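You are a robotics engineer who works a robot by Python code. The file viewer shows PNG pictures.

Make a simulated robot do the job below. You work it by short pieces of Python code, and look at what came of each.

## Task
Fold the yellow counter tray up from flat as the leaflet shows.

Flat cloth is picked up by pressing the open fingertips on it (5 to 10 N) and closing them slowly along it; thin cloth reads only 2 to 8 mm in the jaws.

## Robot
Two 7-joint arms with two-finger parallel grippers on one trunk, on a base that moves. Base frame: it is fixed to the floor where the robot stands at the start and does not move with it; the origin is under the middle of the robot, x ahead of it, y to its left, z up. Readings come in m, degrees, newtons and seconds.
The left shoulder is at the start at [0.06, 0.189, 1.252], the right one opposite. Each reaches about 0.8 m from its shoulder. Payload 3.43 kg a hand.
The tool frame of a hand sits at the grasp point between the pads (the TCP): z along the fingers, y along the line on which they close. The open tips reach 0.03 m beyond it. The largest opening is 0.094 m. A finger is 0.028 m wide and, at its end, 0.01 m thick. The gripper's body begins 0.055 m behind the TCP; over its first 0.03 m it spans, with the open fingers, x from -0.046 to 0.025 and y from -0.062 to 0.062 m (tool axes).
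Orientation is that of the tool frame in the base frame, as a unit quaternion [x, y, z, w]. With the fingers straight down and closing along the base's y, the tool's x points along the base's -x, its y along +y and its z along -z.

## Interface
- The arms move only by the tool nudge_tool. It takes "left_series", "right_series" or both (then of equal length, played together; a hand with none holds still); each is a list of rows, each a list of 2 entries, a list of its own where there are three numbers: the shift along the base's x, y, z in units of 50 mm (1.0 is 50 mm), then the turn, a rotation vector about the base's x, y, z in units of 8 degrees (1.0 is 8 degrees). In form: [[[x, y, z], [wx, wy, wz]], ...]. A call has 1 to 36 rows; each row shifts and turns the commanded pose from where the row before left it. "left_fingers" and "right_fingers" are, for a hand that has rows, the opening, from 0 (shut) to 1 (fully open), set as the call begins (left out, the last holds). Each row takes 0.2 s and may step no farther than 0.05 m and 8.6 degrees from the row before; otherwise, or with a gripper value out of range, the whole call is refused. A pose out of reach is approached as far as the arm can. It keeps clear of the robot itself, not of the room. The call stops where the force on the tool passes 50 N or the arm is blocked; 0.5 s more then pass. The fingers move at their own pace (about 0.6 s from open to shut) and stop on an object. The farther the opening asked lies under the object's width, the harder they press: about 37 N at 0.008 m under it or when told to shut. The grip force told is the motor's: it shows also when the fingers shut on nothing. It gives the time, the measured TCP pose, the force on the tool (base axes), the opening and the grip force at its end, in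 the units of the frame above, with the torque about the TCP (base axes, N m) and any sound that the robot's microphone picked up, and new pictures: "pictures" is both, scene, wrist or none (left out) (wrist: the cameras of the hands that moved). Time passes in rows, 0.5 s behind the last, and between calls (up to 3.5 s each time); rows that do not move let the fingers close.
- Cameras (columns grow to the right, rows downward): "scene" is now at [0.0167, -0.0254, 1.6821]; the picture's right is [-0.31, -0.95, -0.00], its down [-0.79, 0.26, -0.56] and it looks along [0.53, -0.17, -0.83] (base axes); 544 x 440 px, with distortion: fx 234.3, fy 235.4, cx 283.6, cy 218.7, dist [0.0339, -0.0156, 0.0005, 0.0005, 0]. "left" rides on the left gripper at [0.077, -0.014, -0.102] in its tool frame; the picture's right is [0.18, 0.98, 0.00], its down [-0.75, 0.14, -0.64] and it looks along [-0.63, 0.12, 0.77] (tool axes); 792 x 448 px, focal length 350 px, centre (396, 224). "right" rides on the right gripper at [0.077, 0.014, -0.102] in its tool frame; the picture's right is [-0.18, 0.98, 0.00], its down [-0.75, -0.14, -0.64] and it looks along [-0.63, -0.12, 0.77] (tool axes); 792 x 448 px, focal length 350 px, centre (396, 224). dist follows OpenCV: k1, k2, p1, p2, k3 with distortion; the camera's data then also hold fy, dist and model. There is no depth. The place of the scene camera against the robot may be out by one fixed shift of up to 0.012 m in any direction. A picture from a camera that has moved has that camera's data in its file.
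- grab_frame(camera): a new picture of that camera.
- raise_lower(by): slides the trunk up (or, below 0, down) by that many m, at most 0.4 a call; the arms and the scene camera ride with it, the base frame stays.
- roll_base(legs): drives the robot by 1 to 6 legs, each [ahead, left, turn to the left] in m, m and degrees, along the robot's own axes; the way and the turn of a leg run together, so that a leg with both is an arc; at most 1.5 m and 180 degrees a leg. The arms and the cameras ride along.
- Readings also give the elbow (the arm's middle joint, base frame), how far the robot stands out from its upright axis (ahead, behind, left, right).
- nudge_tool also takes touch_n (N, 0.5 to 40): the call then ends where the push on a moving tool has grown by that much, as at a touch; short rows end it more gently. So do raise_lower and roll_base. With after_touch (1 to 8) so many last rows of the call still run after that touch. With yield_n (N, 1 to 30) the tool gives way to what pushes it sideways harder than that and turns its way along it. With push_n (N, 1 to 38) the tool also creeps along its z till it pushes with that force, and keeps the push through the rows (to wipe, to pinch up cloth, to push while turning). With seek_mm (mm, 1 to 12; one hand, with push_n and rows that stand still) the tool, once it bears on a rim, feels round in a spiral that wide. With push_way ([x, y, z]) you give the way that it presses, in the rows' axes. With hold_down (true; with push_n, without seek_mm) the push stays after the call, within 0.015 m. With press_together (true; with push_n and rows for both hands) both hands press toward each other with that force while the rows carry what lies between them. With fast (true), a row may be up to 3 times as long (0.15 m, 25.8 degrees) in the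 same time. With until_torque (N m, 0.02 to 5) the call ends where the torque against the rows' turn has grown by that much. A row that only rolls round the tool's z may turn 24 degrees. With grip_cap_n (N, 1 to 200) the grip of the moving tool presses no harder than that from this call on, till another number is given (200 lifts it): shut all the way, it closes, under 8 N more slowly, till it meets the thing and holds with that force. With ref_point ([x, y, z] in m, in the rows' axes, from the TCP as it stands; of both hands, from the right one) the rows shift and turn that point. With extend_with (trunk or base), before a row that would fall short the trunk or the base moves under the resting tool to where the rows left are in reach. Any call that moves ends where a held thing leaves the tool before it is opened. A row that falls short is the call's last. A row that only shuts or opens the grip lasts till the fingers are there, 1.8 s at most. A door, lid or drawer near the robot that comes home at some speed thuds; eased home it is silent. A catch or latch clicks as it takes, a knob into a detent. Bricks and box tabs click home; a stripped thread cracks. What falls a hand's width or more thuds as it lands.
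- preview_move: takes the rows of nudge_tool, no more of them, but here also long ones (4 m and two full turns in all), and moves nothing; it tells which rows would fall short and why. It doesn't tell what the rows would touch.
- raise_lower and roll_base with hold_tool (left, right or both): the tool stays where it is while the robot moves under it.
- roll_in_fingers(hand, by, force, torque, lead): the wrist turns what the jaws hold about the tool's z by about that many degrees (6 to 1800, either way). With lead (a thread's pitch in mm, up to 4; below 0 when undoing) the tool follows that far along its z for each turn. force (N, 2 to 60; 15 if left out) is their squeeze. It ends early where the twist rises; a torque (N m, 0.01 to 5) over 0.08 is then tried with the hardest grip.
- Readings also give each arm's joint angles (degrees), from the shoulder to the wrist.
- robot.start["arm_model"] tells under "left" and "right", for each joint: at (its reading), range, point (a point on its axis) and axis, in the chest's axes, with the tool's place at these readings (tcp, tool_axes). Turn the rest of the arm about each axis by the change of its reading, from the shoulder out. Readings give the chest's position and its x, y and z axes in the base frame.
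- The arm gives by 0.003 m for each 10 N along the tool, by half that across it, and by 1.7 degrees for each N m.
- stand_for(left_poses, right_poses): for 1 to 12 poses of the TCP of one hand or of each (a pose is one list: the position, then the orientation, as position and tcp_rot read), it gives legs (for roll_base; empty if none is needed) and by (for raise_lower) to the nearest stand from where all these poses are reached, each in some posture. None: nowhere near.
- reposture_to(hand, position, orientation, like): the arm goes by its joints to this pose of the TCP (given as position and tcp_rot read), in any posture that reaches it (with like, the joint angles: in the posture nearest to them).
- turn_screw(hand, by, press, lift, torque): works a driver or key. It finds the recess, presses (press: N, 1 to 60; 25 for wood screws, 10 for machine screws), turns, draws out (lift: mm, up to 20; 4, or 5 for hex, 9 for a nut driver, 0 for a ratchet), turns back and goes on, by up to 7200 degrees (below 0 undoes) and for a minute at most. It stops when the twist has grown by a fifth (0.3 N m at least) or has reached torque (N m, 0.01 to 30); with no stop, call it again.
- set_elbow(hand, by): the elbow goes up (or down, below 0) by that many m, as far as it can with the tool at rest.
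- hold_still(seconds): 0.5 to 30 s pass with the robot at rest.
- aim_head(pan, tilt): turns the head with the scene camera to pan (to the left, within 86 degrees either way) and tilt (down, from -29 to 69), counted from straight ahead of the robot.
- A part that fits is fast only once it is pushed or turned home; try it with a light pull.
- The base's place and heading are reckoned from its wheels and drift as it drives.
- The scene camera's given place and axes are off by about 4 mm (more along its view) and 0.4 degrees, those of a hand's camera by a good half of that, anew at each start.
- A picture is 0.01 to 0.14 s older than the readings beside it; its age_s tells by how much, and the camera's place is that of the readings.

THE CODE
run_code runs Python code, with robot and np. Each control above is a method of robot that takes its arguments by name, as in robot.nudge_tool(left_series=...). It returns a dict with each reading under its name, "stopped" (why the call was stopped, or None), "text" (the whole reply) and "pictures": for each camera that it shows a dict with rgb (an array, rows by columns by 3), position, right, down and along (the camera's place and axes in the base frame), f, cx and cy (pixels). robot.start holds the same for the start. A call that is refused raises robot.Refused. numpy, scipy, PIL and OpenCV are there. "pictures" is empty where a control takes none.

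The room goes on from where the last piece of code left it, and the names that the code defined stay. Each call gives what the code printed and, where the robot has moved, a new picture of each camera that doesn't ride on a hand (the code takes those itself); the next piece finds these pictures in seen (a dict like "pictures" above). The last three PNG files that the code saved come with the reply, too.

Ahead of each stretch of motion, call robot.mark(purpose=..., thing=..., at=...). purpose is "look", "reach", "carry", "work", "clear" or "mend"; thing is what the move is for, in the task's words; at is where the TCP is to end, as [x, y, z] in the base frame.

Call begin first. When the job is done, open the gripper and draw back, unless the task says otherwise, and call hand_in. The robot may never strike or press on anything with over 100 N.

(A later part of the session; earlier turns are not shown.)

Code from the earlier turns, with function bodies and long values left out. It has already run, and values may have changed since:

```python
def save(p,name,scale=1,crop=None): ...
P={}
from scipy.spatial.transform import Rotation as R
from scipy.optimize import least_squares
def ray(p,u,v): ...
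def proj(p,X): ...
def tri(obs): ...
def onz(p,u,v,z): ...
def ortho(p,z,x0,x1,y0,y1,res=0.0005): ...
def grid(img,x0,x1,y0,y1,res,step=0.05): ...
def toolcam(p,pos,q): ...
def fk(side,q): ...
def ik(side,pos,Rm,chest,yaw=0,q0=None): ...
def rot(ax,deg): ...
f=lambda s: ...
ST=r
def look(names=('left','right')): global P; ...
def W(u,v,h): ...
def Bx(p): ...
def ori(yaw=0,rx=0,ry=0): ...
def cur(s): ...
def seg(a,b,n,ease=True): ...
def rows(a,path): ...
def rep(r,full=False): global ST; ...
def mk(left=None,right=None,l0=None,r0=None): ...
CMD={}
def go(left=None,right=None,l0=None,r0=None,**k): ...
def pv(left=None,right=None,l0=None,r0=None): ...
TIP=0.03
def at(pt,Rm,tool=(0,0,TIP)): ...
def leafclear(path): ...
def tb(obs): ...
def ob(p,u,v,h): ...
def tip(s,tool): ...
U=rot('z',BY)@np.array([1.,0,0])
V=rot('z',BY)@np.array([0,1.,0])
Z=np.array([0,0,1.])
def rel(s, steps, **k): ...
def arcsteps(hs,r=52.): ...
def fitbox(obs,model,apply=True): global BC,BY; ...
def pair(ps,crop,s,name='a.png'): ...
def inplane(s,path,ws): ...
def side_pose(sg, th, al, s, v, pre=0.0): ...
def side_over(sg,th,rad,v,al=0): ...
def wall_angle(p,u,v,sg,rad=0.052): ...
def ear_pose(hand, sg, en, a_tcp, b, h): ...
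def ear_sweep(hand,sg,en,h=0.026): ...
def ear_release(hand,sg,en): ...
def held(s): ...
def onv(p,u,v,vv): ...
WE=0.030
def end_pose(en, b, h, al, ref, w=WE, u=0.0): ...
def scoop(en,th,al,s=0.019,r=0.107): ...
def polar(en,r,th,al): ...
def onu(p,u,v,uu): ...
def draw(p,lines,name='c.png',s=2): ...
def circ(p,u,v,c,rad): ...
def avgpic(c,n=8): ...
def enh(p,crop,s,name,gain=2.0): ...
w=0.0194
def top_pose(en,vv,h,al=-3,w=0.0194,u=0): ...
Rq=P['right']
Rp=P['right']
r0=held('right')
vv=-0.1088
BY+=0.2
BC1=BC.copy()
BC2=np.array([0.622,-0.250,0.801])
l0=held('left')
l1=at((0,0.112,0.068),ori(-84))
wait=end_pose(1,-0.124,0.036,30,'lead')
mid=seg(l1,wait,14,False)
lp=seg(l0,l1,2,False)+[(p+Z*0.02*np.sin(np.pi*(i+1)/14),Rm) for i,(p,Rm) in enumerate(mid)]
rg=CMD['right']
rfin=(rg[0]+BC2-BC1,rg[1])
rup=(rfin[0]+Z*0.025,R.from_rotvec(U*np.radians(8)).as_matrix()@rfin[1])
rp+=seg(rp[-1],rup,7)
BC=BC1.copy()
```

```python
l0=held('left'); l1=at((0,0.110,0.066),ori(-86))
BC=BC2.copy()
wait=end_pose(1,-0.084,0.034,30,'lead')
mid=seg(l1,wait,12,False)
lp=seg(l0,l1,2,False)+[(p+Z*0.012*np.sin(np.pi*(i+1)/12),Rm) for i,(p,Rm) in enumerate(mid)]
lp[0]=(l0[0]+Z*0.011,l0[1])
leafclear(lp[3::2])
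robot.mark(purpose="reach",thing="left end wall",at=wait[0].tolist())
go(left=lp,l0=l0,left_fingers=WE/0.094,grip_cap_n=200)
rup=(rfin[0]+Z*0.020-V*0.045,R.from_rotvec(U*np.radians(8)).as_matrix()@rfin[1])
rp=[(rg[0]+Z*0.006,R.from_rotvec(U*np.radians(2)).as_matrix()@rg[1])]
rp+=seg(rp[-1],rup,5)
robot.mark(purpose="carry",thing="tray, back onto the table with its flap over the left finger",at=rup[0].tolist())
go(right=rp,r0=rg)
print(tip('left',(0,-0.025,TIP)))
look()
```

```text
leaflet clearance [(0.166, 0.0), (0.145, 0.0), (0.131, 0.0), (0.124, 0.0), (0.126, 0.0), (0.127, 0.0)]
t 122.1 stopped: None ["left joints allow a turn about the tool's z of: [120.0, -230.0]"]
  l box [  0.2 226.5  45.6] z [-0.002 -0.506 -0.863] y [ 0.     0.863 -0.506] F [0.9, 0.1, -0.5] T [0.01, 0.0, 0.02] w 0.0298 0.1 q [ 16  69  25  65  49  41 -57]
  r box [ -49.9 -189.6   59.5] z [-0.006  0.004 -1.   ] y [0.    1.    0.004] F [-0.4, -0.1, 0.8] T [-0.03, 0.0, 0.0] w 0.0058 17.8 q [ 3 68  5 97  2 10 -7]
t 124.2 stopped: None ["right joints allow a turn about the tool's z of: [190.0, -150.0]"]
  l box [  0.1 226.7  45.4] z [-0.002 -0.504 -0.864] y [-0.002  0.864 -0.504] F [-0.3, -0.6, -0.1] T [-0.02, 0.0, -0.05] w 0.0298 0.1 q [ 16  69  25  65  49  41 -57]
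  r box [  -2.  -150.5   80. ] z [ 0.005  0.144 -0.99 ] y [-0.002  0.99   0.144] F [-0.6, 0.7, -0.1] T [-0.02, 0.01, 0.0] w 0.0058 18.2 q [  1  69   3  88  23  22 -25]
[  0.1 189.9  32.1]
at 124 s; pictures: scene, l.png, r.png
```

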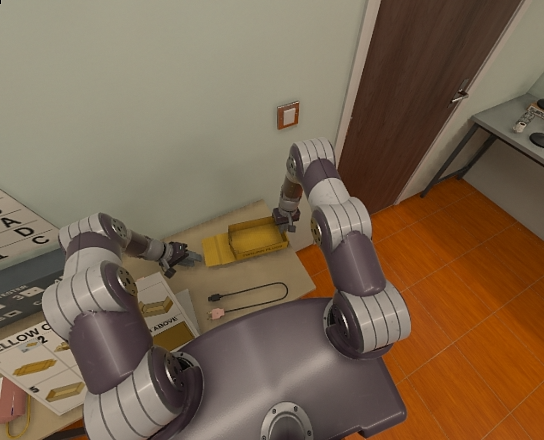

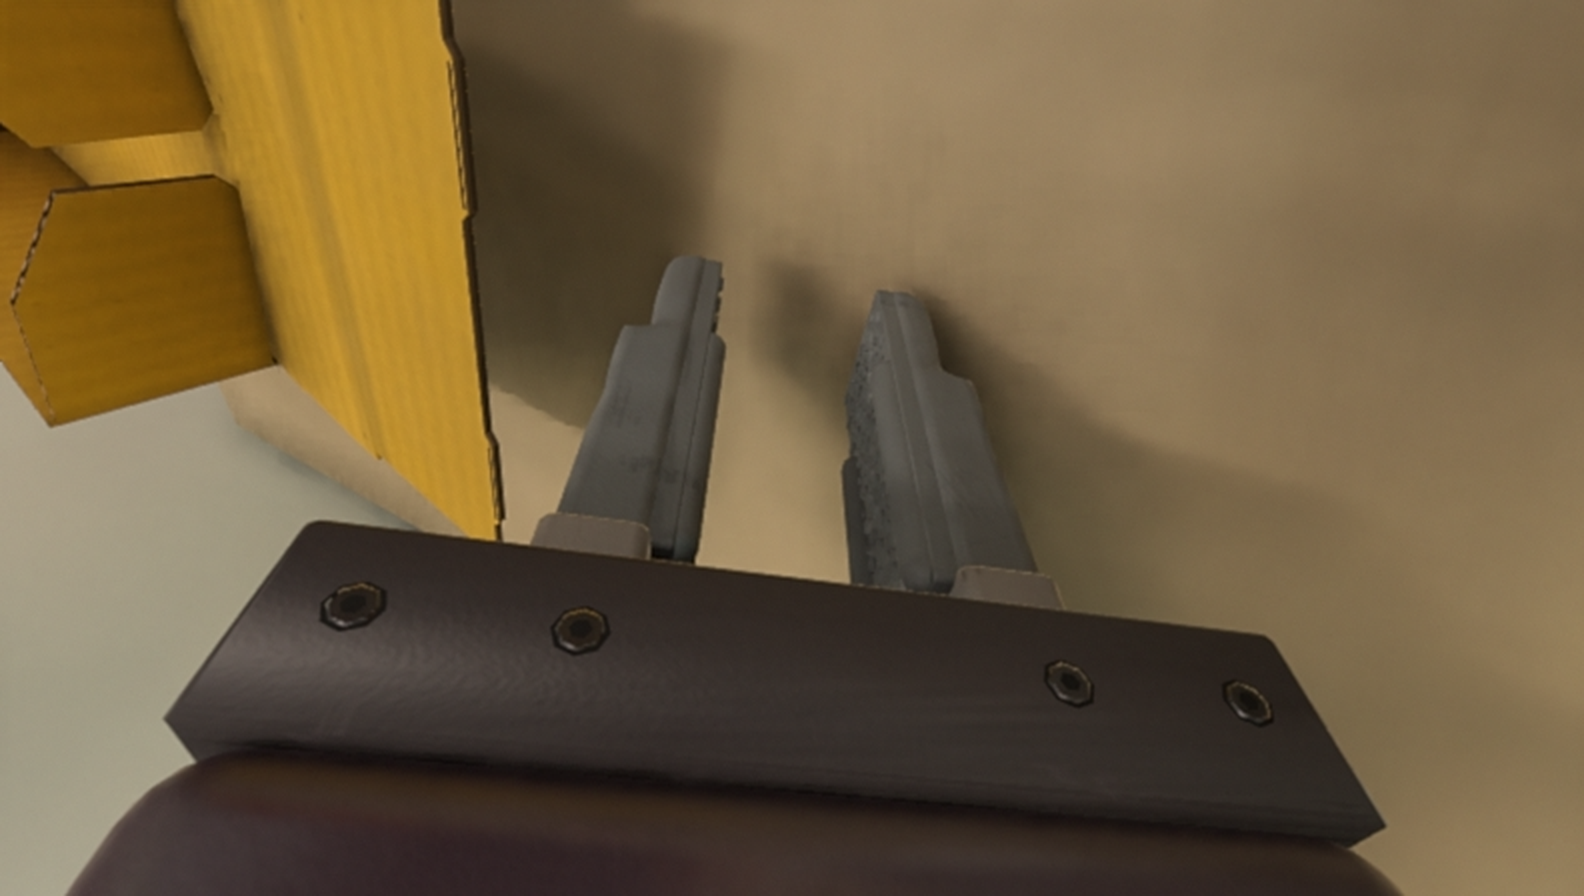

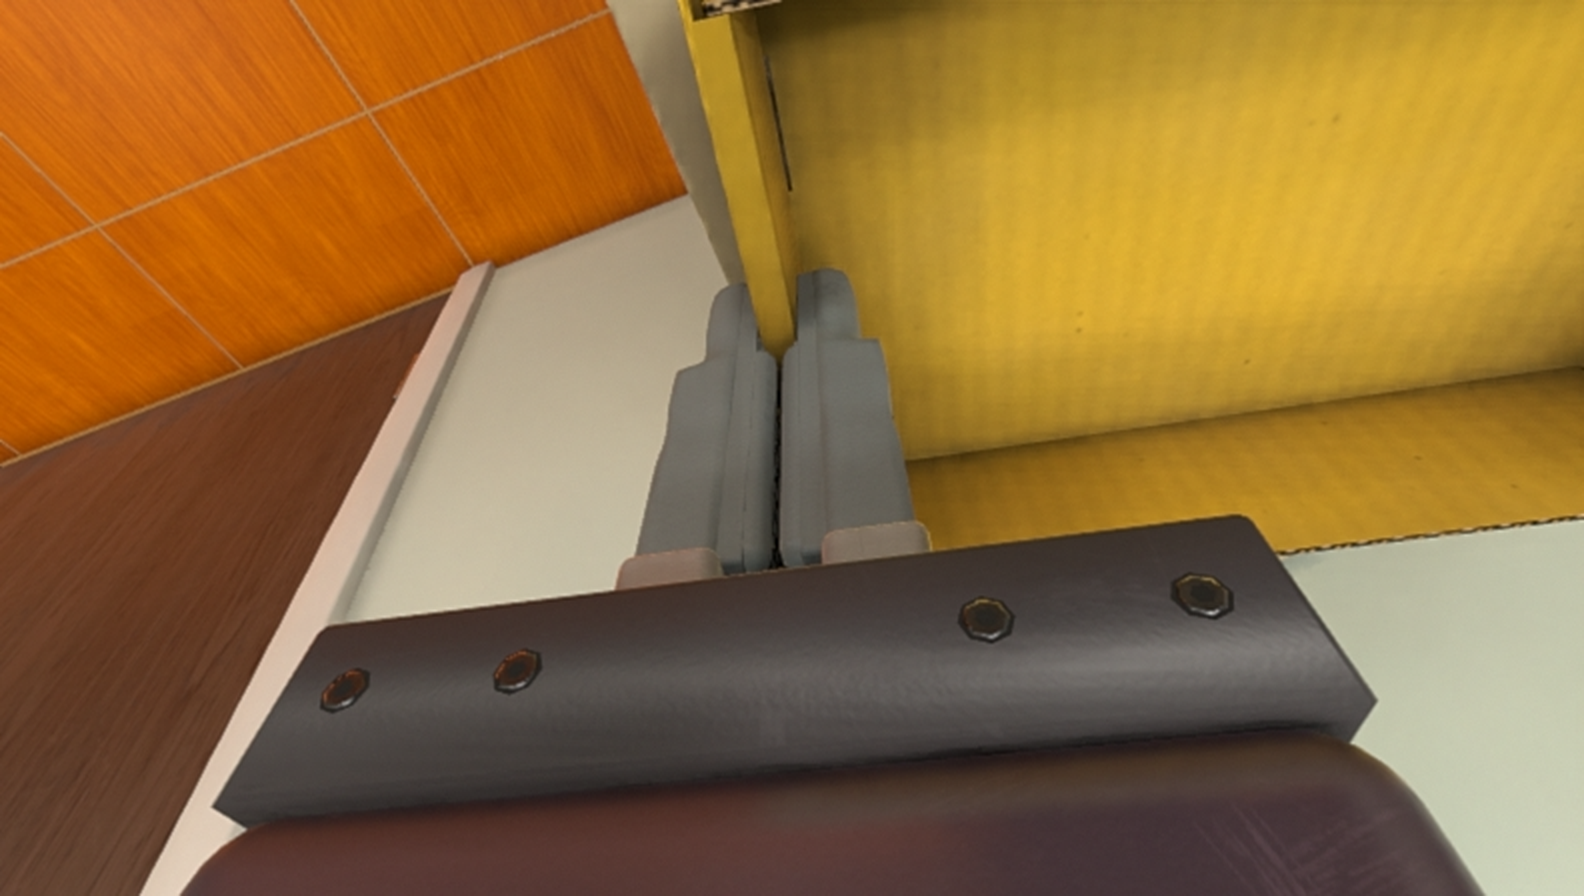

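```python
Lp=P['left']
def fitline(p,obs):
    f=lambda x: np.concatenate([proj(p,W(x[0]+uu,x[1],x[2]))[0]*2-[a,b] for uu,a,b in obs])
    s=least_squares(f,[0,0.15,0.05]); return (s.x*1000).round(1),s.fun.round(1)
print(fitline(Lp,[(-0.0485,450,38),(-0.0228,467,217),(0.0228,488,432),(0.0485,499,522)]))
print('crease far',onu(Lp,277,360,0.068),'hinge far',onu(Lp,380,458,0.068),'side top',onu(Lp,52,427,0.071))
print('near ear tip',onu(Lp,203,128,-0.006),onu(Lp,33,146,-0.008),'far',onu(Lp,215,176,0.006),onu(Lp,53,193,0.008))
```

```text
(array([ -1.5, 173.6,  67.4]), array([-3.4,  0.3, -0.2, -0.1,  3.3,  1.2,  2.1, -1.6]))
crease far [68.  58.4 50.9] hinge far [ 68.  116.5  59.3] side top [ 71.   46.6 102.1]
near ear tip [-6.  73.  56.4] [-8.  75.8 87.4] far [ 6.  70.4 56.1] [ 8.  59.3 83.3]
at 124 s; pictures: none, as the robot has not moved
```

```python
def carry(dv,dz,p): return (rfin[0]+V*dv+Z*dz,R.from_rotvec(U*np.radians(p)).as_matrix()@rfin[1])
rp=[carry(*x) for x in [(-0.033,0.018,7.6),(-0.020,0.014,7),(-0.0115,0.010,5),(-0.006,0.005,3),(-0.002,0.002,1.2),(0,0,0),(0,-0.001,0)]]
robot.mark(purpose="carry",thing="set the tray down",at=rp[-1][0].tolist())
go(right=rp,r0=CMD['right'])
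look()
```

```text
t 125.9 stopped: None ["right joints allow a turn about the tool's z of: [160.0, -180.0]"]
  l box [ -0.8 226.4  46.4] z [-0.002 -0.504 -0.864] y [-0.002  0.864 -0.504] F [1.0, 2.1, -0.4] T [0.0, 0.02, 0.06] w 0.0291 0.1 q [ 16  69  25  65  49  41 -57]
  r box [   0.6 -106.1   60.1] z [-0.004  0.006 -1.   ] y [0.    1.    0.006] F [-0.2, -3.8, 2.0] T [-0.13, 0.11, 0.19] w 0.0058 18.0 q [-8 73  1 86  1 20  5]
at 126 s; pictures: scene, l.png, r.png
```

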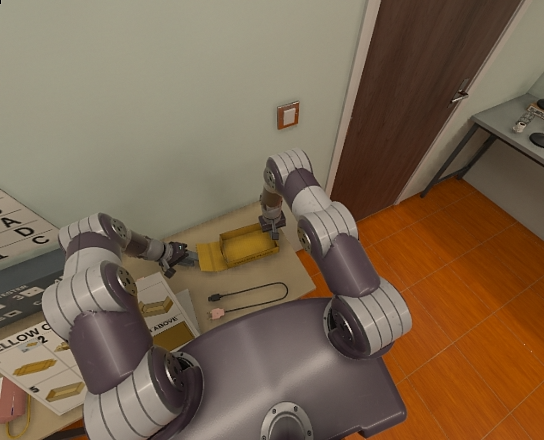

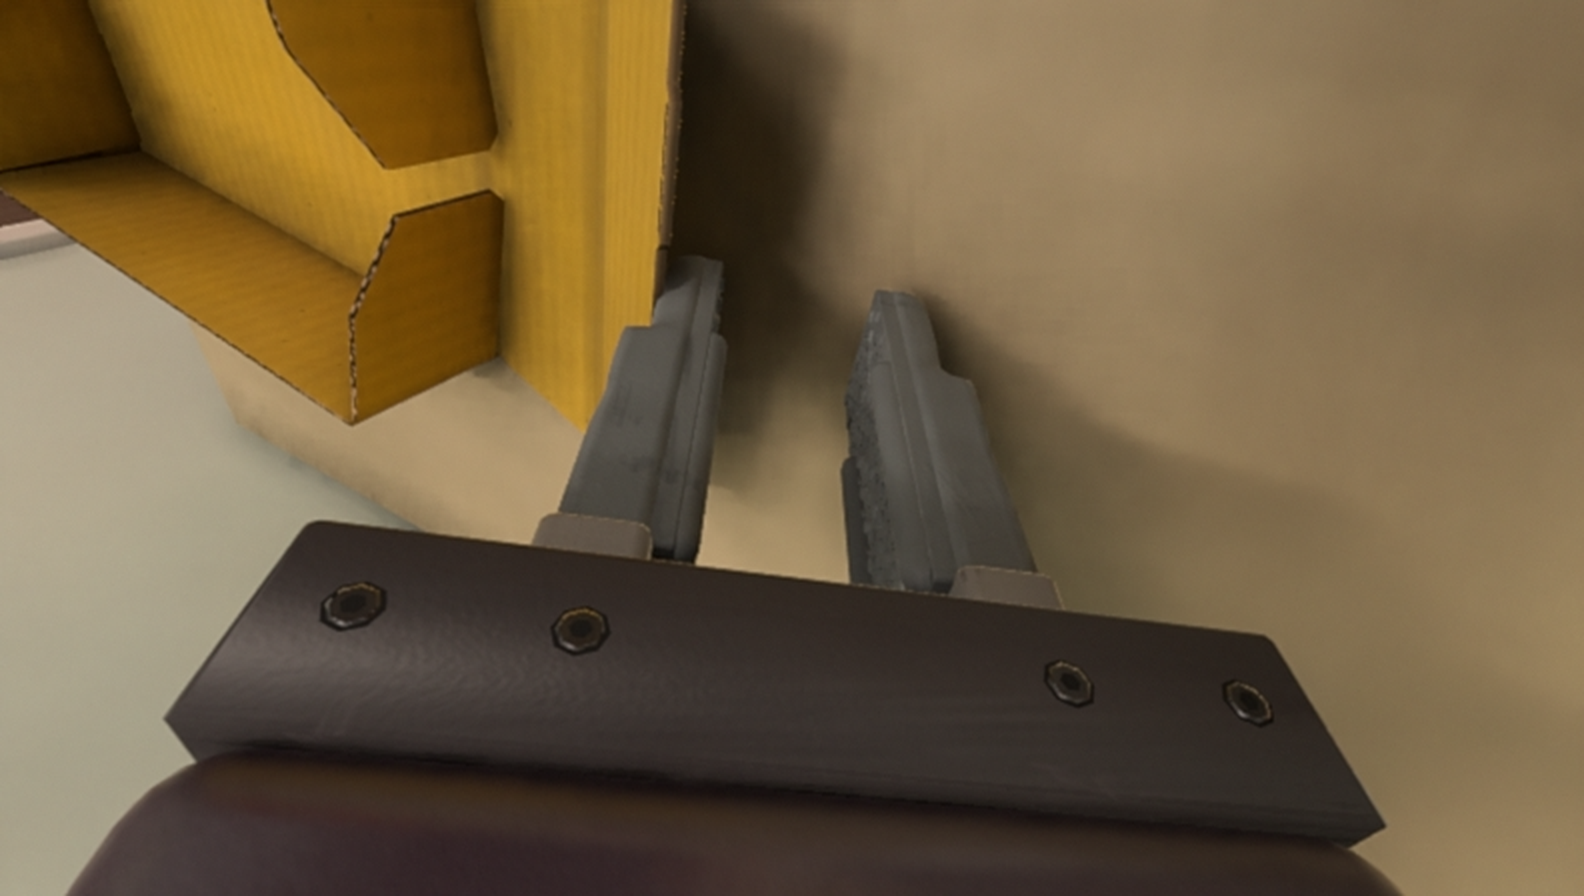

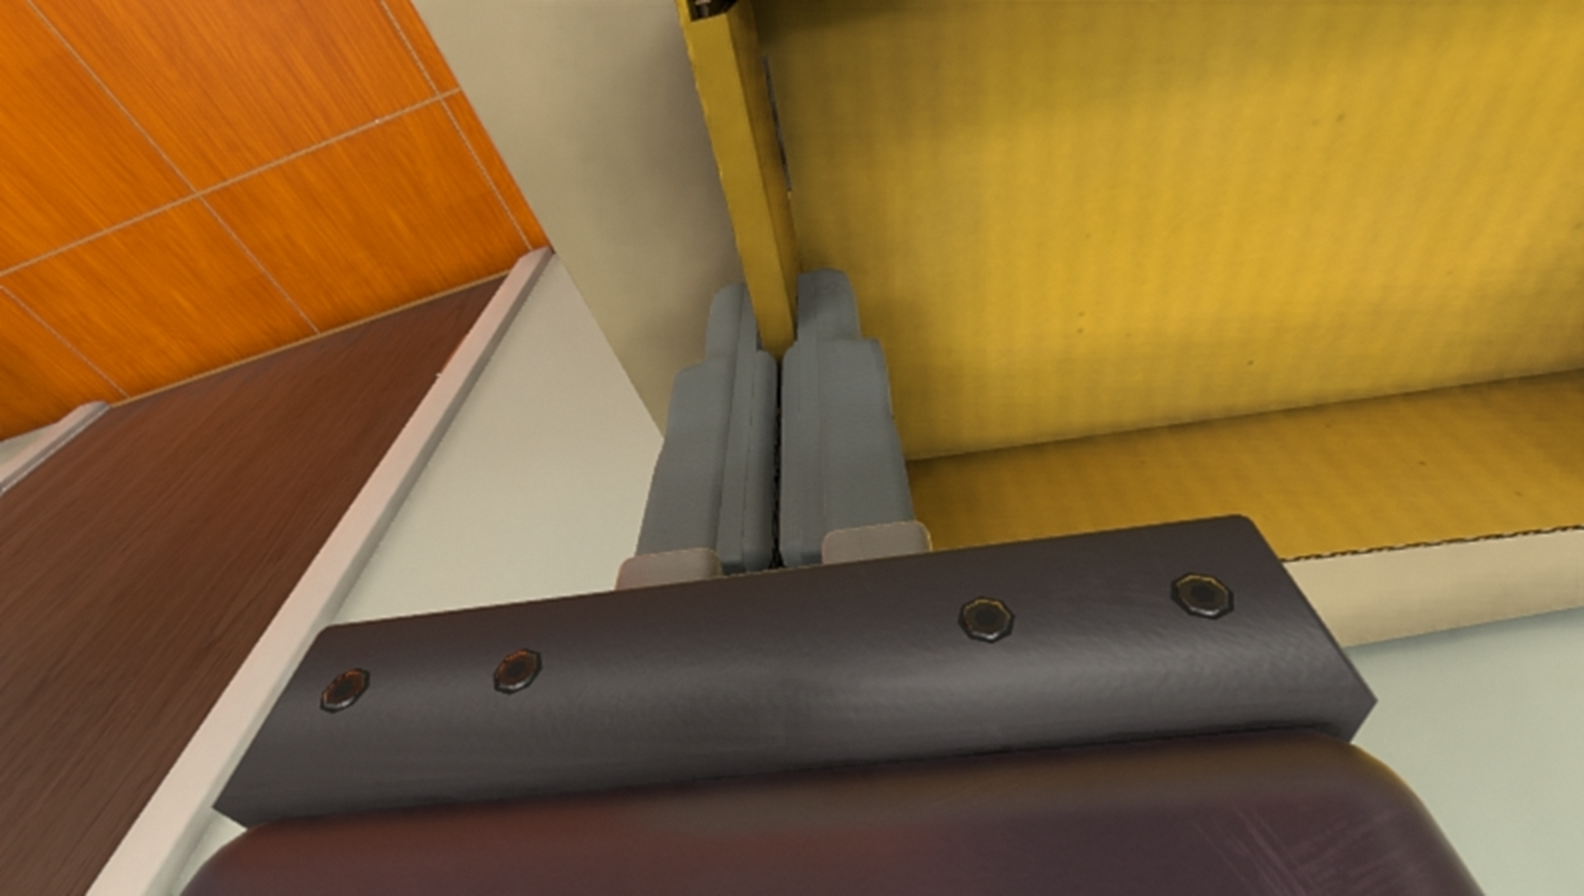

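```python
Lp=P['left'];Rp=P['right']
print('crease far',ob(Lp,503,358,0),onu(Lp,503,358,0.068),'side top',onv(Lp,353,424,0.1055),wall_angle(Lp,353,424,1),wall_angle(Lp,100,256,1),wall_angle(Rp,1400,547,1))
print('far ear corner',onv(Lp,353,315,0.105),'tip top',onv(Lp,396,216,0.105),'tip bot',onv(Lp,489,191,0.105))
print('near ear corner',onv(Lp,276,25,0.105),'tip top',onv(Lp,385,168,0.105),'tip bot',onv(Lp,489,149,0.105))
```

```text
crease far [72.1 98.5  0. ] [ 68.  103.1   3.8] side top [ 63.5 105.5  58.2] [(80.1, 92.0), (38.8, 55.5)] [(82.3, -40.7), (36.2, -112.4)] [(85.2, 26.6), (20.8, 62.3)]
far ear corner [ 31.9 105.   50.8] tip top [  9.5 105.   34.3] tip bot [  9.5 105.    5. ]
near ear corner [-34.  105.   52.1] tip top [ -2.7 105.   34.9] tip bot [ -2.  105.    3.8]
at 126 s; pictures: none, as the robot has not moved
```

```python
stB=[polar(1,r,th,al) for r,th,al in [(0.089,31,30),(0.088,42,30),(0.088,54,30),(0.086,66,30),(0.081,78,29),(0.076,89,27)]]+[end_pose(1,0.012,0.072,25,'lead')]
rp=[carry(0,-0.002,0)]*len(stB)
leafclear(stB[::2])
robot.mark(purpose="work",thing="fold the left end wall up",at=stB[-1][0].tolist())
go(stB,rp,r0=CMD['right'])
print(tip('left',(0,-0.025,TIP)))
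look(('left','right','scene')); save(P['scene'],'b.png',10,(185,190,305,290))
```

```text
leaflet clearance [(0.13, 0.0), (0.121, 0.0), (0.129, 0.0), (0.144, 0.0)]
t 127.7 stopped: None ["left joints allow a turn about the tool's z of: [140.0, -220.0]", "right joints allow a turn about the tool's z of: [160.0, -180.0]"]
  l box [  0.9 130.5  89.5] z [ 0.004 -0.42  -0.907] y [-0.002  0.907 -0.42 ] F [0.0, 1.1, 0.2] T [0.04, -0.03, -0.03] w 0.0291 0.1 q [  1  57  28  74  54  31 -48]
  r box [   0.6 -105.9   60.1] z [-0.004  0.006 -1.   ] y [0.    1.    0.006] F [-0.6, -0.8, 5.9] T [-0.05, 0.25, 0.04] w 0.0058 18.2 q [-8 73  1 85  1 21  5]
[ 1.  95.2 72.8]
at 128 s; pictures: scene, l.png, r.png, b.png
```

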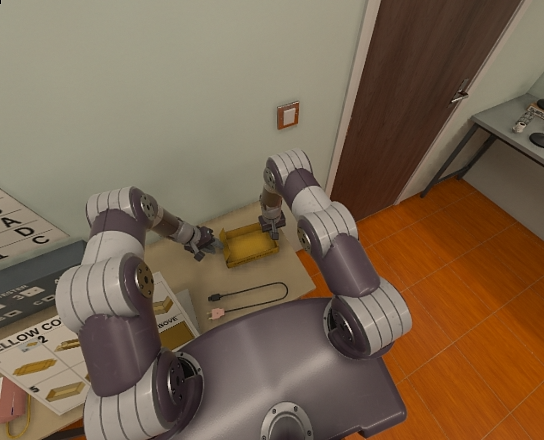

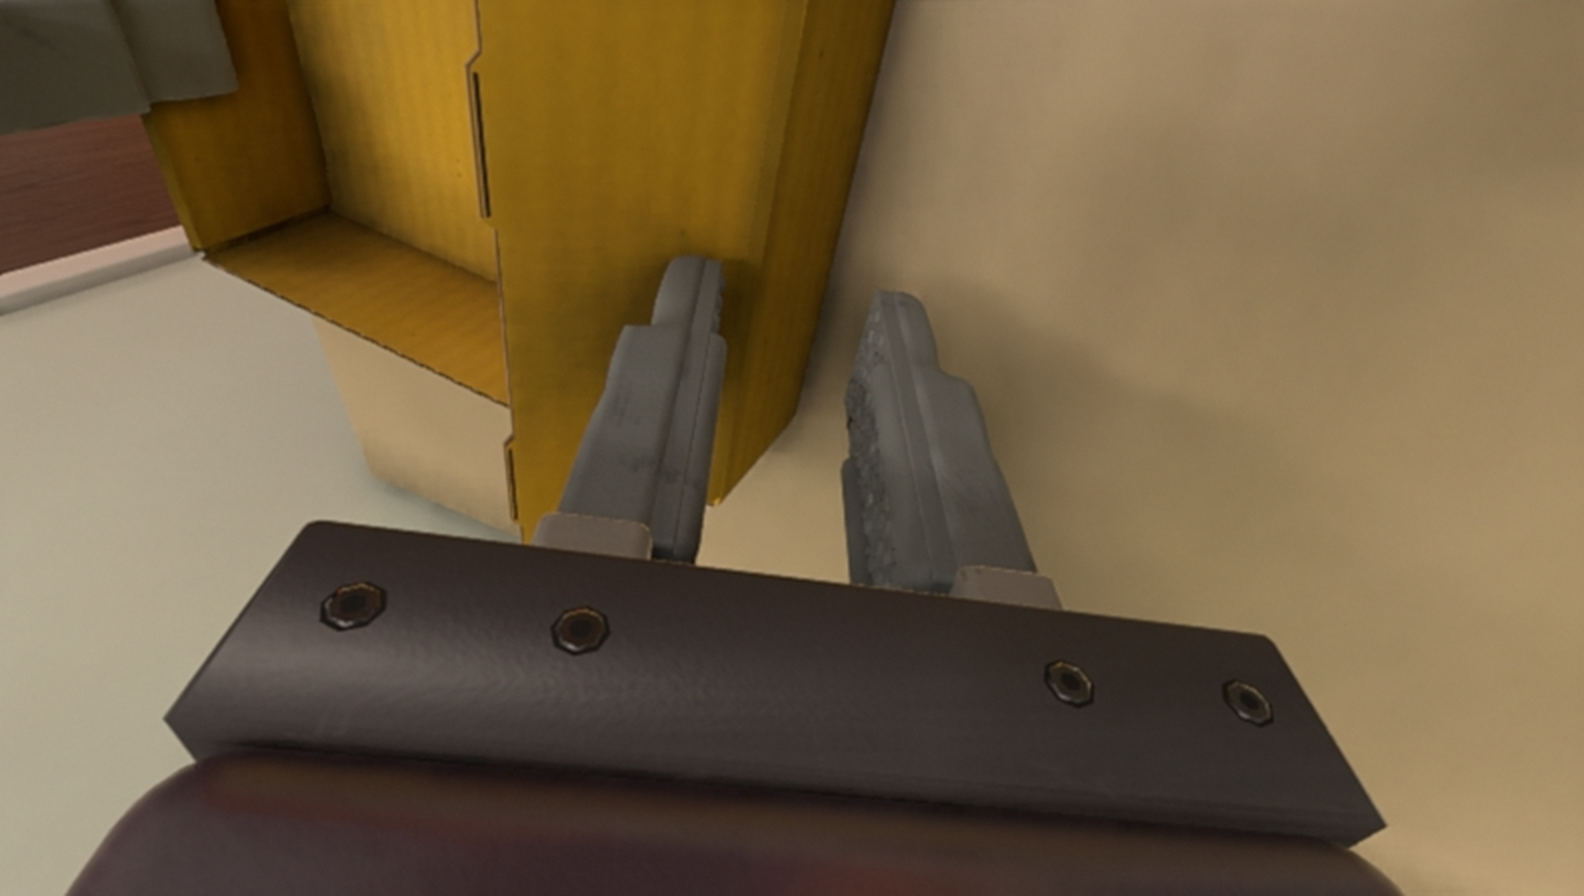

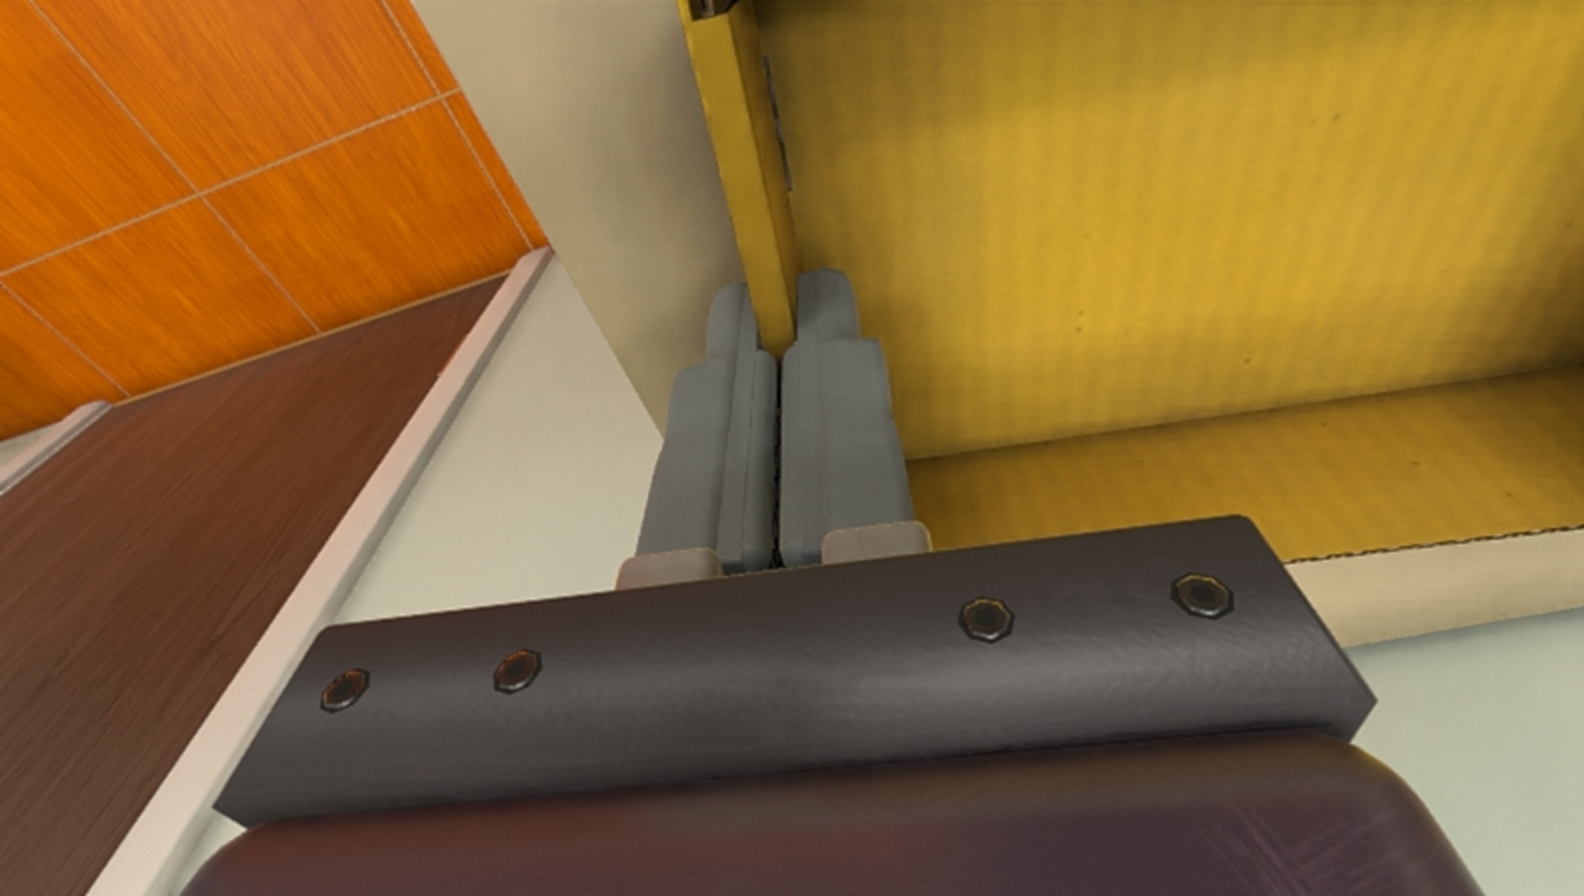

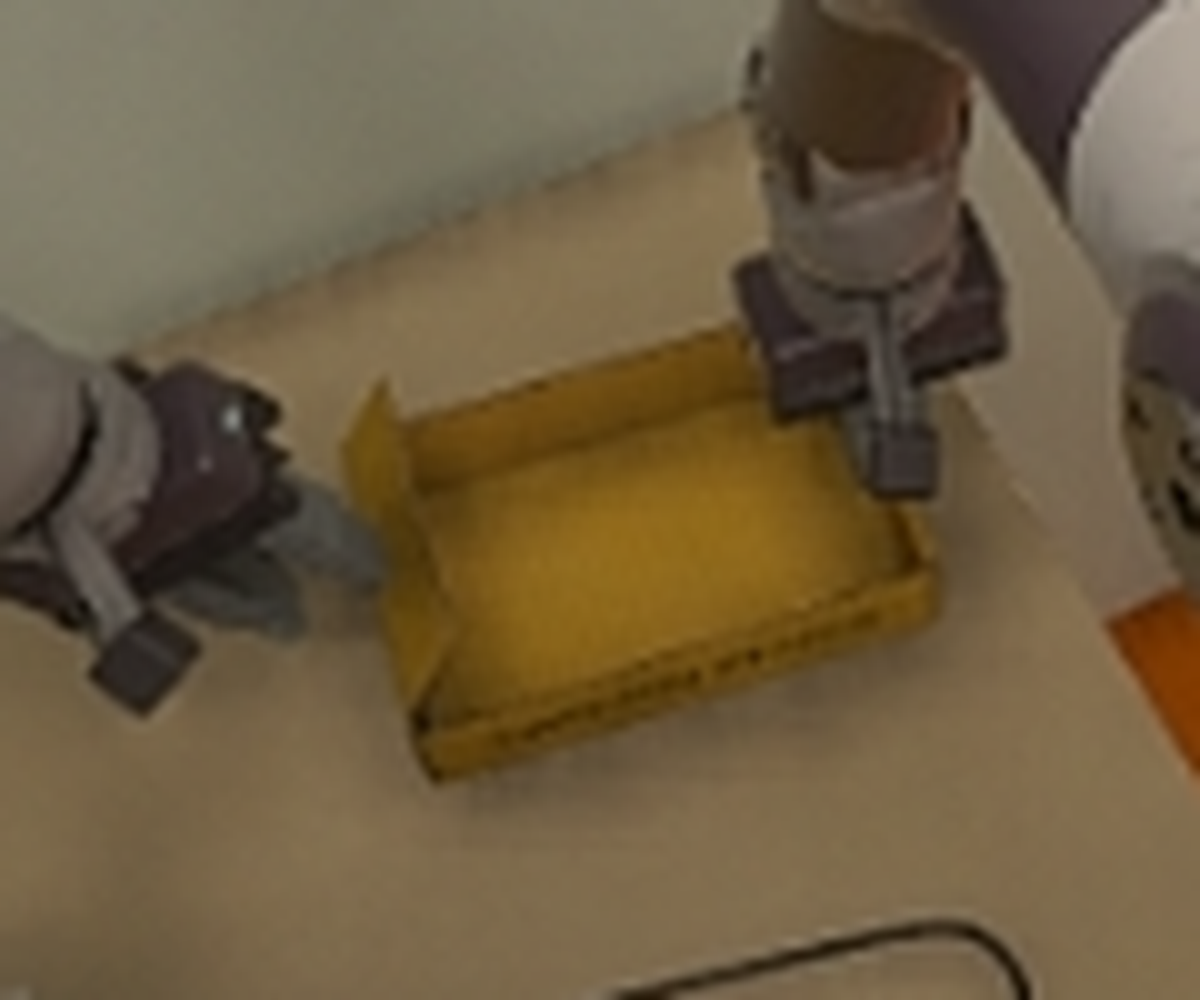

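```python
look(['left','right'])
print(CMD)
```

```text
{'left': (array([ 0.6171, -0.1208,  0.8896]), array([[-0.9993, -0.0344,  0.0161],
       [-0.038 ,  0.9057, -0.4223],
       [ 0.    , -0.4226, -0.9063]])), 'right': (array([ 0.6251, -0.3548,  0.859 ]), array([[-0.9994, -0.0345,  0.    ],
       [-0.0345,  0.9994,  0.    ],
       [ 0.    ,  0.    , -1.    ]]))}
at 128 s; pictures: l.png, r.png
```

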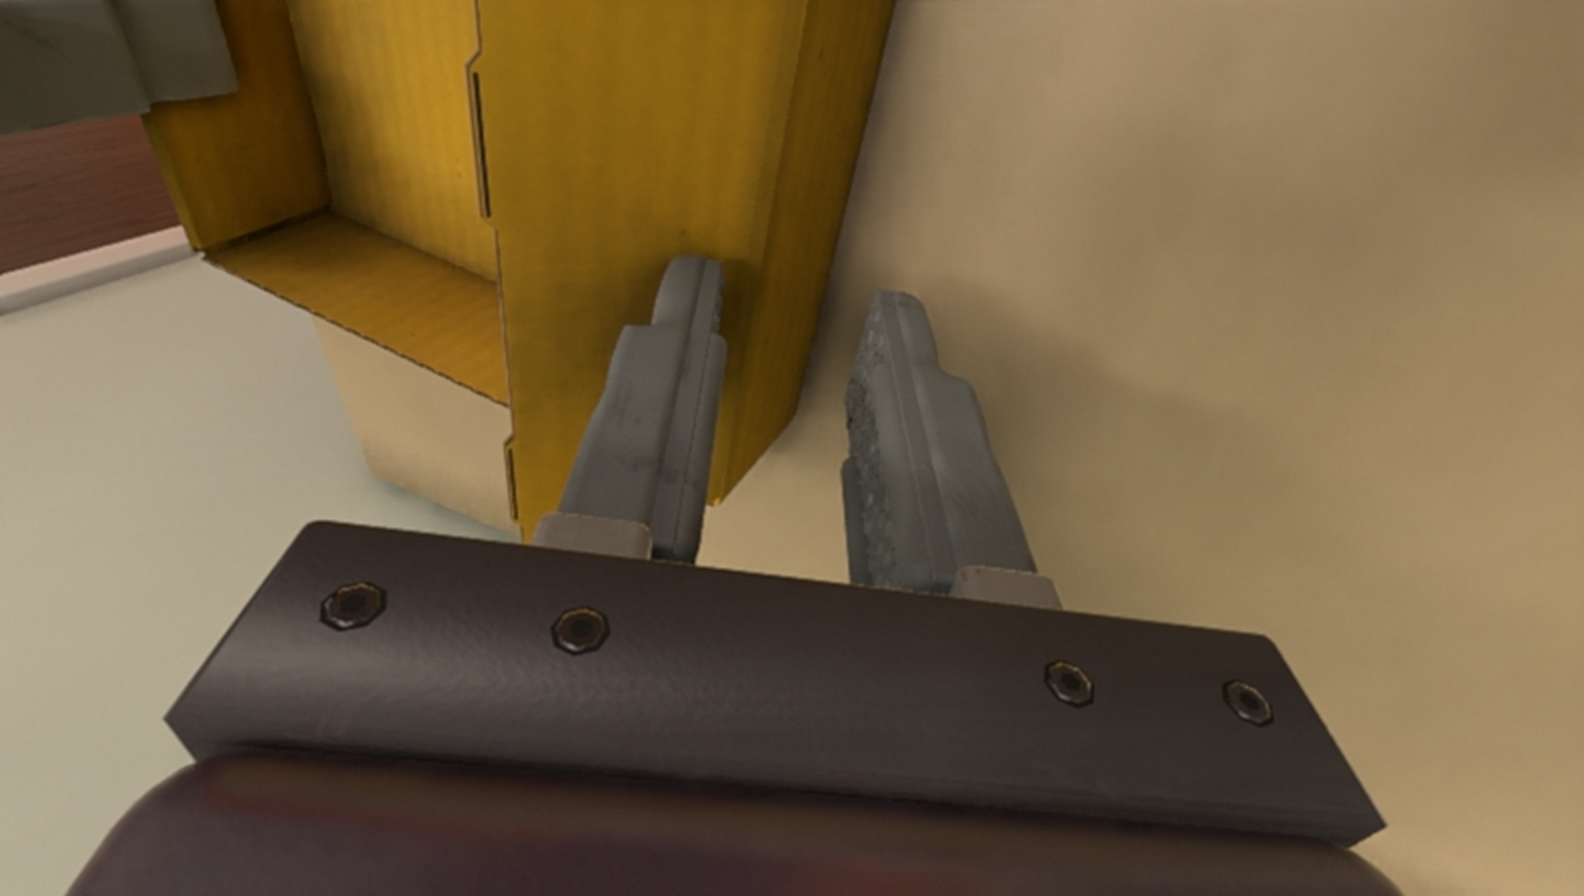

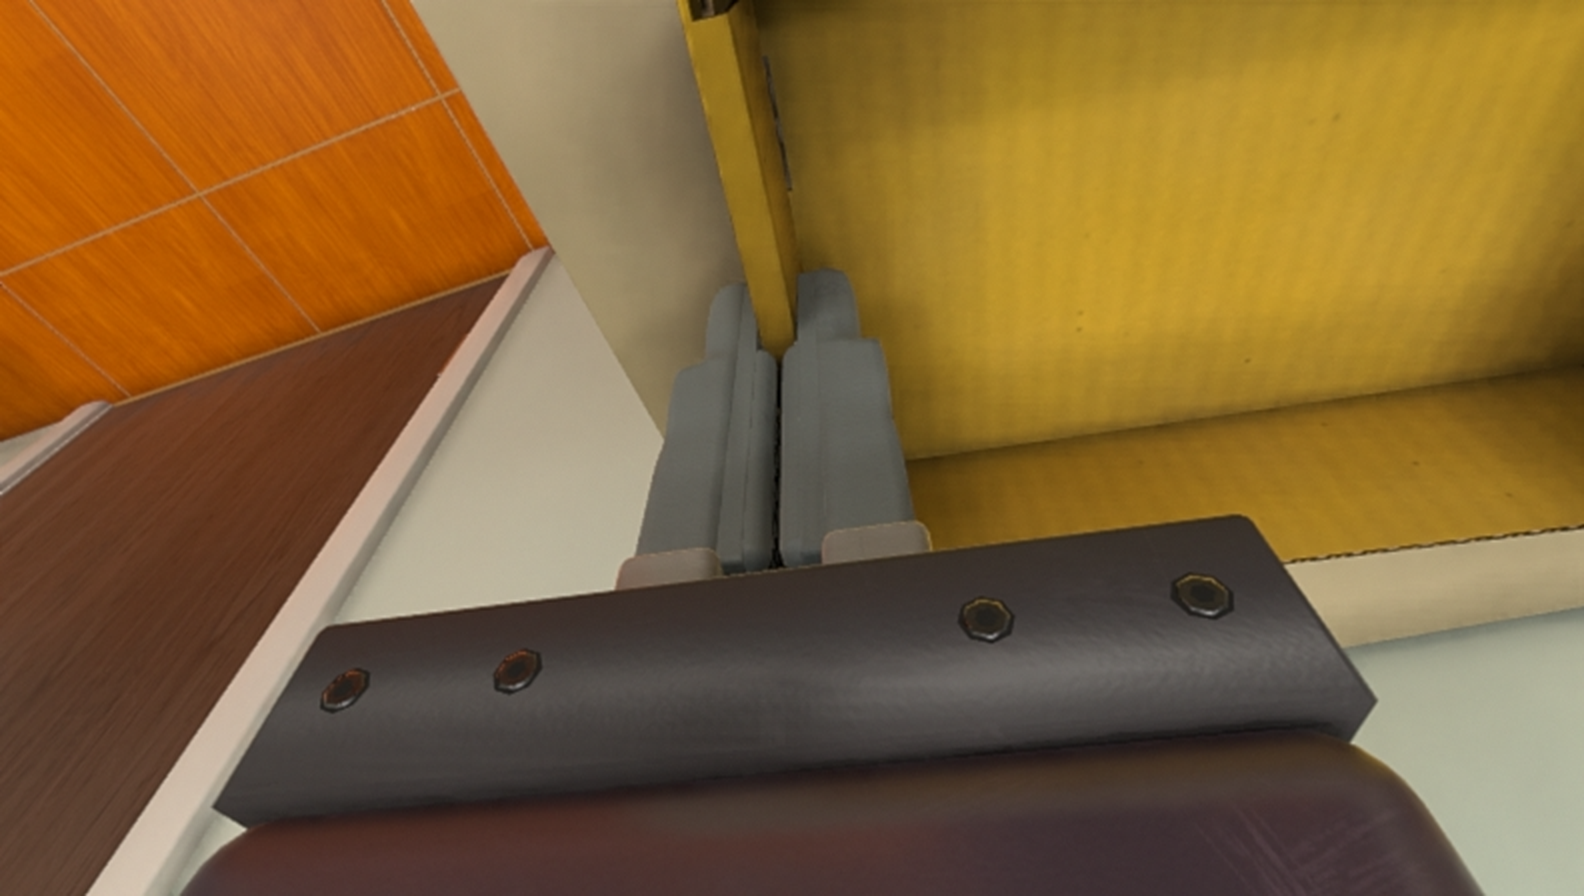

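```python
p=P['left']
print(ob(p,797,413,-0.0005), ob(p,893,0,-0.0005), ob(p,845,210,-0.0005))
print(onu(p,720,503,0.0663), onu(p,797,413,0.0663))
print(ob(p,803,0,0.053), ob(p,770,200,0.053), ob(p,720,503,0.053))
print(ST['left_force'] if 'left_force' in ST else ST.keys())
```

```text
[ 66.6 106.1  -0.5] [-56.9 105.1  -0.5] [ -6.1 105.8  -0.5]
[ 66.3 105.8  53.5] [ 66.3 106.2  -0.1]
[-59.1 105.   53. ] [-23.1 105.2  53. ] [ 66.9 105.6  53. ]
[0.0, 1.1, 0.2]
at 128 s; pictures: none, as the robot has not moved
```

```python
path=[end_pose(1,0.022,0.068,24,'lead'),end_pose(1,0.031,0.062,22,'lead')]+[end_pose(1,b,h,al,'trail') for b,h,al in [(-0.0035,0.040,17),(-0.003,0.033,12),(-0.003,0.027,6),(-0.003,0.021,0)]]
for q in path: print((Bx(q[0])*1000).round(1))
print(leafclear(path))
robot.mark(purpose='work',thing='left inner wall of the tray',at=path[-1][0].tolist())
r=go(left=path,l0=CMD['left'],touch_n=9)
look(['left','right'])
```

```text
[ -0.  119.   85.2]
[ -0.  109.4  80.5]
[ -0.  103.9  73.1]
[  0.  100.6  65.5]
[ 0.  97.2 58.4]
[-0. 94. 51.]
leaflet clearance [(0.148, 0.0), (0.153, 0.0), (0.163, 0.0), (0.173, 0.0), (0.187, 0.0), (0.199, 0.0)]
None
t 130.5 stopped: None ["left joints allow a turn about the tool's z of: [190.0, -150.0]"]
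  l box [ 0.5 93.3 52. ] z [-0.004  0.002 -1.   ] y [0.    1.    0.002] F [0.2, -1.3, 0.7] T [-0.04, 0.03, -0.02] w 0.0298 1.1 q [-15  69  13  76   0  22  18]
  r box [   0.6 -106.2   60. ] z [-0.004  0.006 -1.   ] y [0.004 1.    0.006] F [0.1, 0.3, 4.9] T [0.01, 0.29, 0.0] w 0.0058 18.2 q [-8 73  1 85  1 20  5]
at 130 s; pictures: scene, l.png, r.png
```

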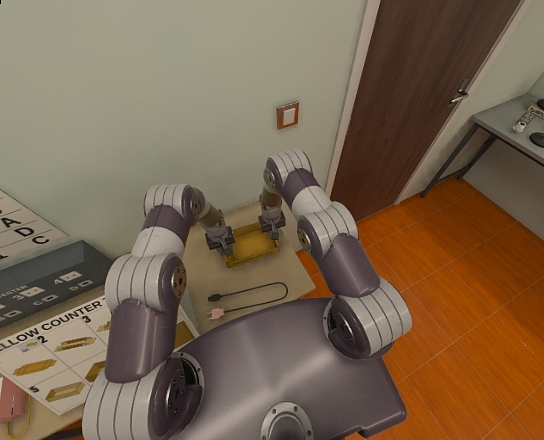

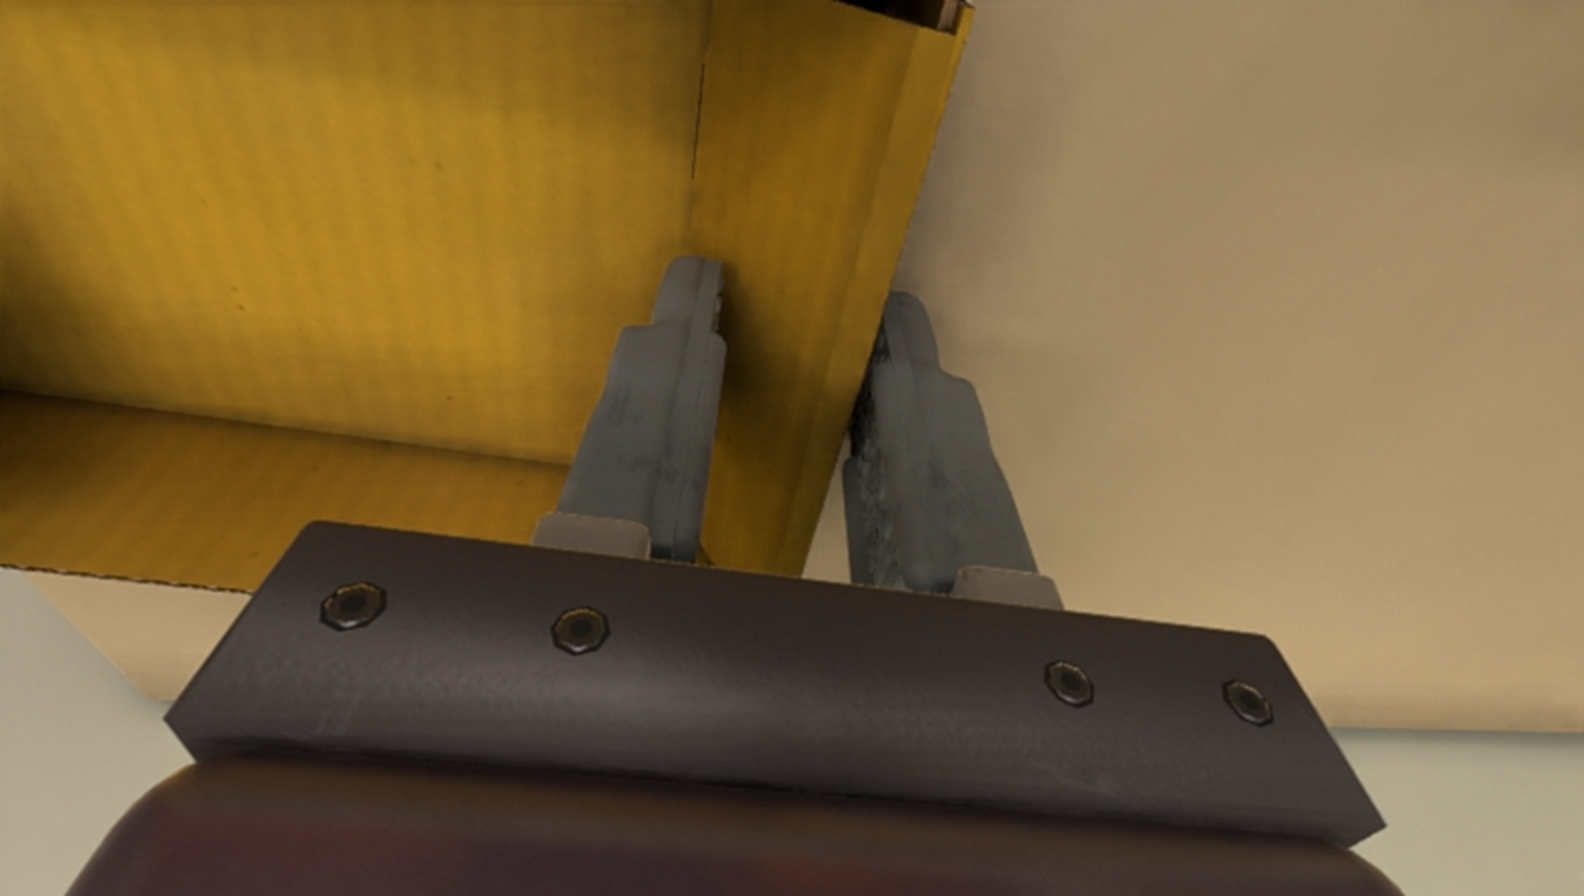

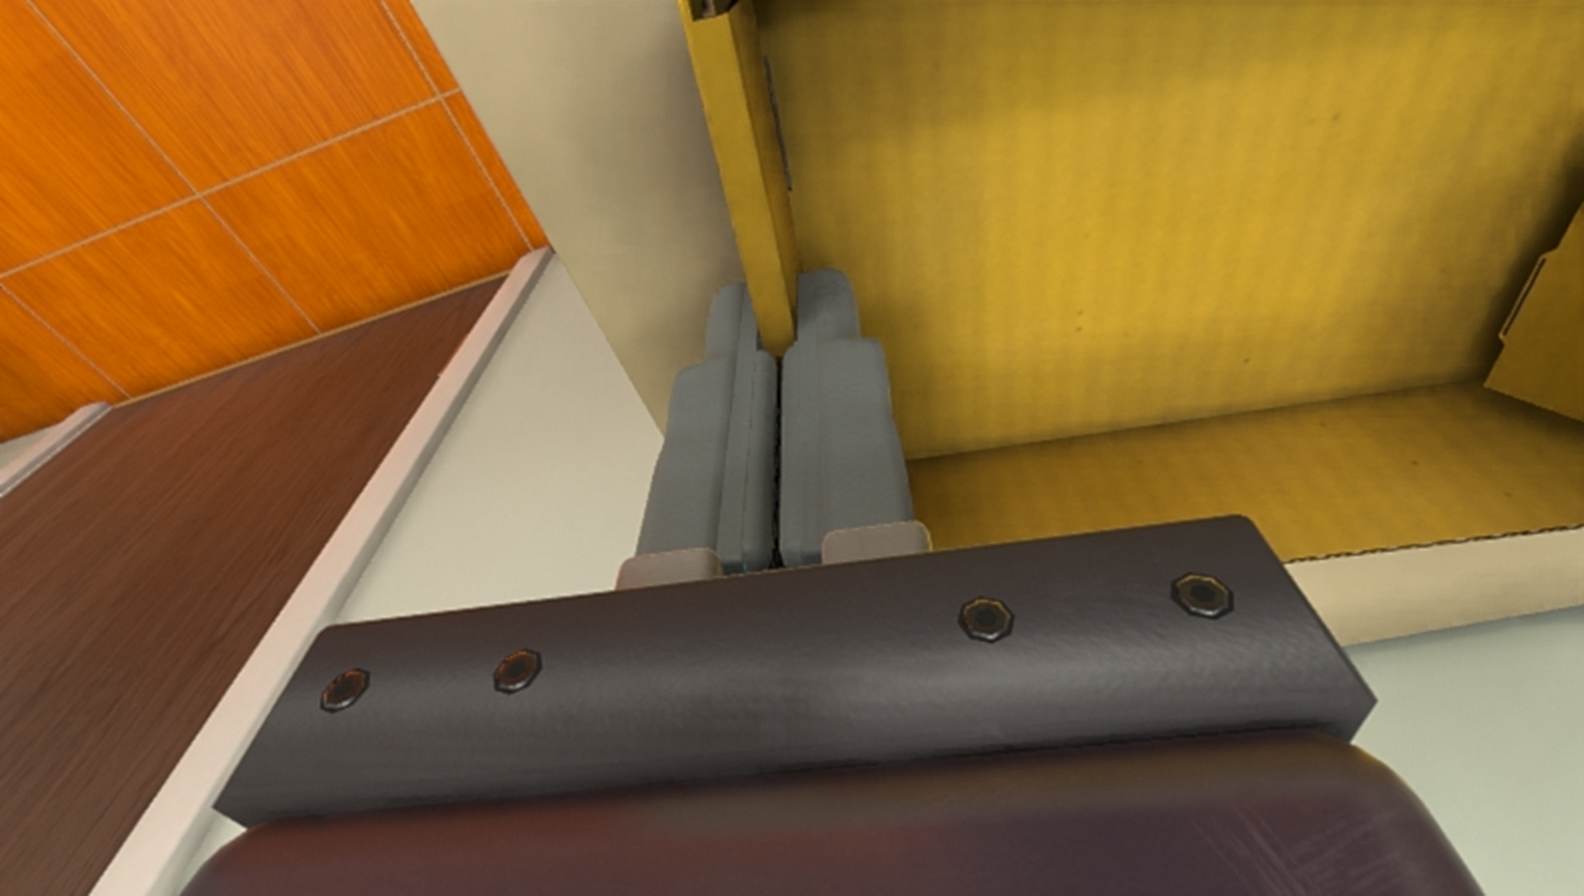

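```python
robot.mark(purpose='work',thing='left inner wall of the tray',at=W(0,0.1032,0.046).tolist())
r=rel('left',[(0,2.2,-2,0,0,0),(0,2.2,-2,0,0,0),(0,1.4,-1,0,0,0)],left_fingers=0.0,grip_cap_n=8)
look(['left','right'])
```

```text
t 131.6 stopped: None ["left joints allow a turn about the tool's z of: [190.0, -150.0]"]
  l box [ 2.4 98.8 48.8] z [ 0.002 -0.002 -1.   ] y [ 0.004  1.    -0.002] F [0.4, -2.5, 3.5] T [-0.31, 0.12, -0.01] w 0.0189 9.7 q [-14  69  13  76   0  21  16]
  r box [   0.7 -105.8   59.9] z [-0.002  0.006 -1.   ] y [0.004 1.    0.006] F [-0.3, 2.5, 4.5] T [0.01, -0.37, 0.0] w 0.0058 18.3 q [-8 73  1 85  1 20  5]
at 132 s; pictures: scene, l.png, r.png
```

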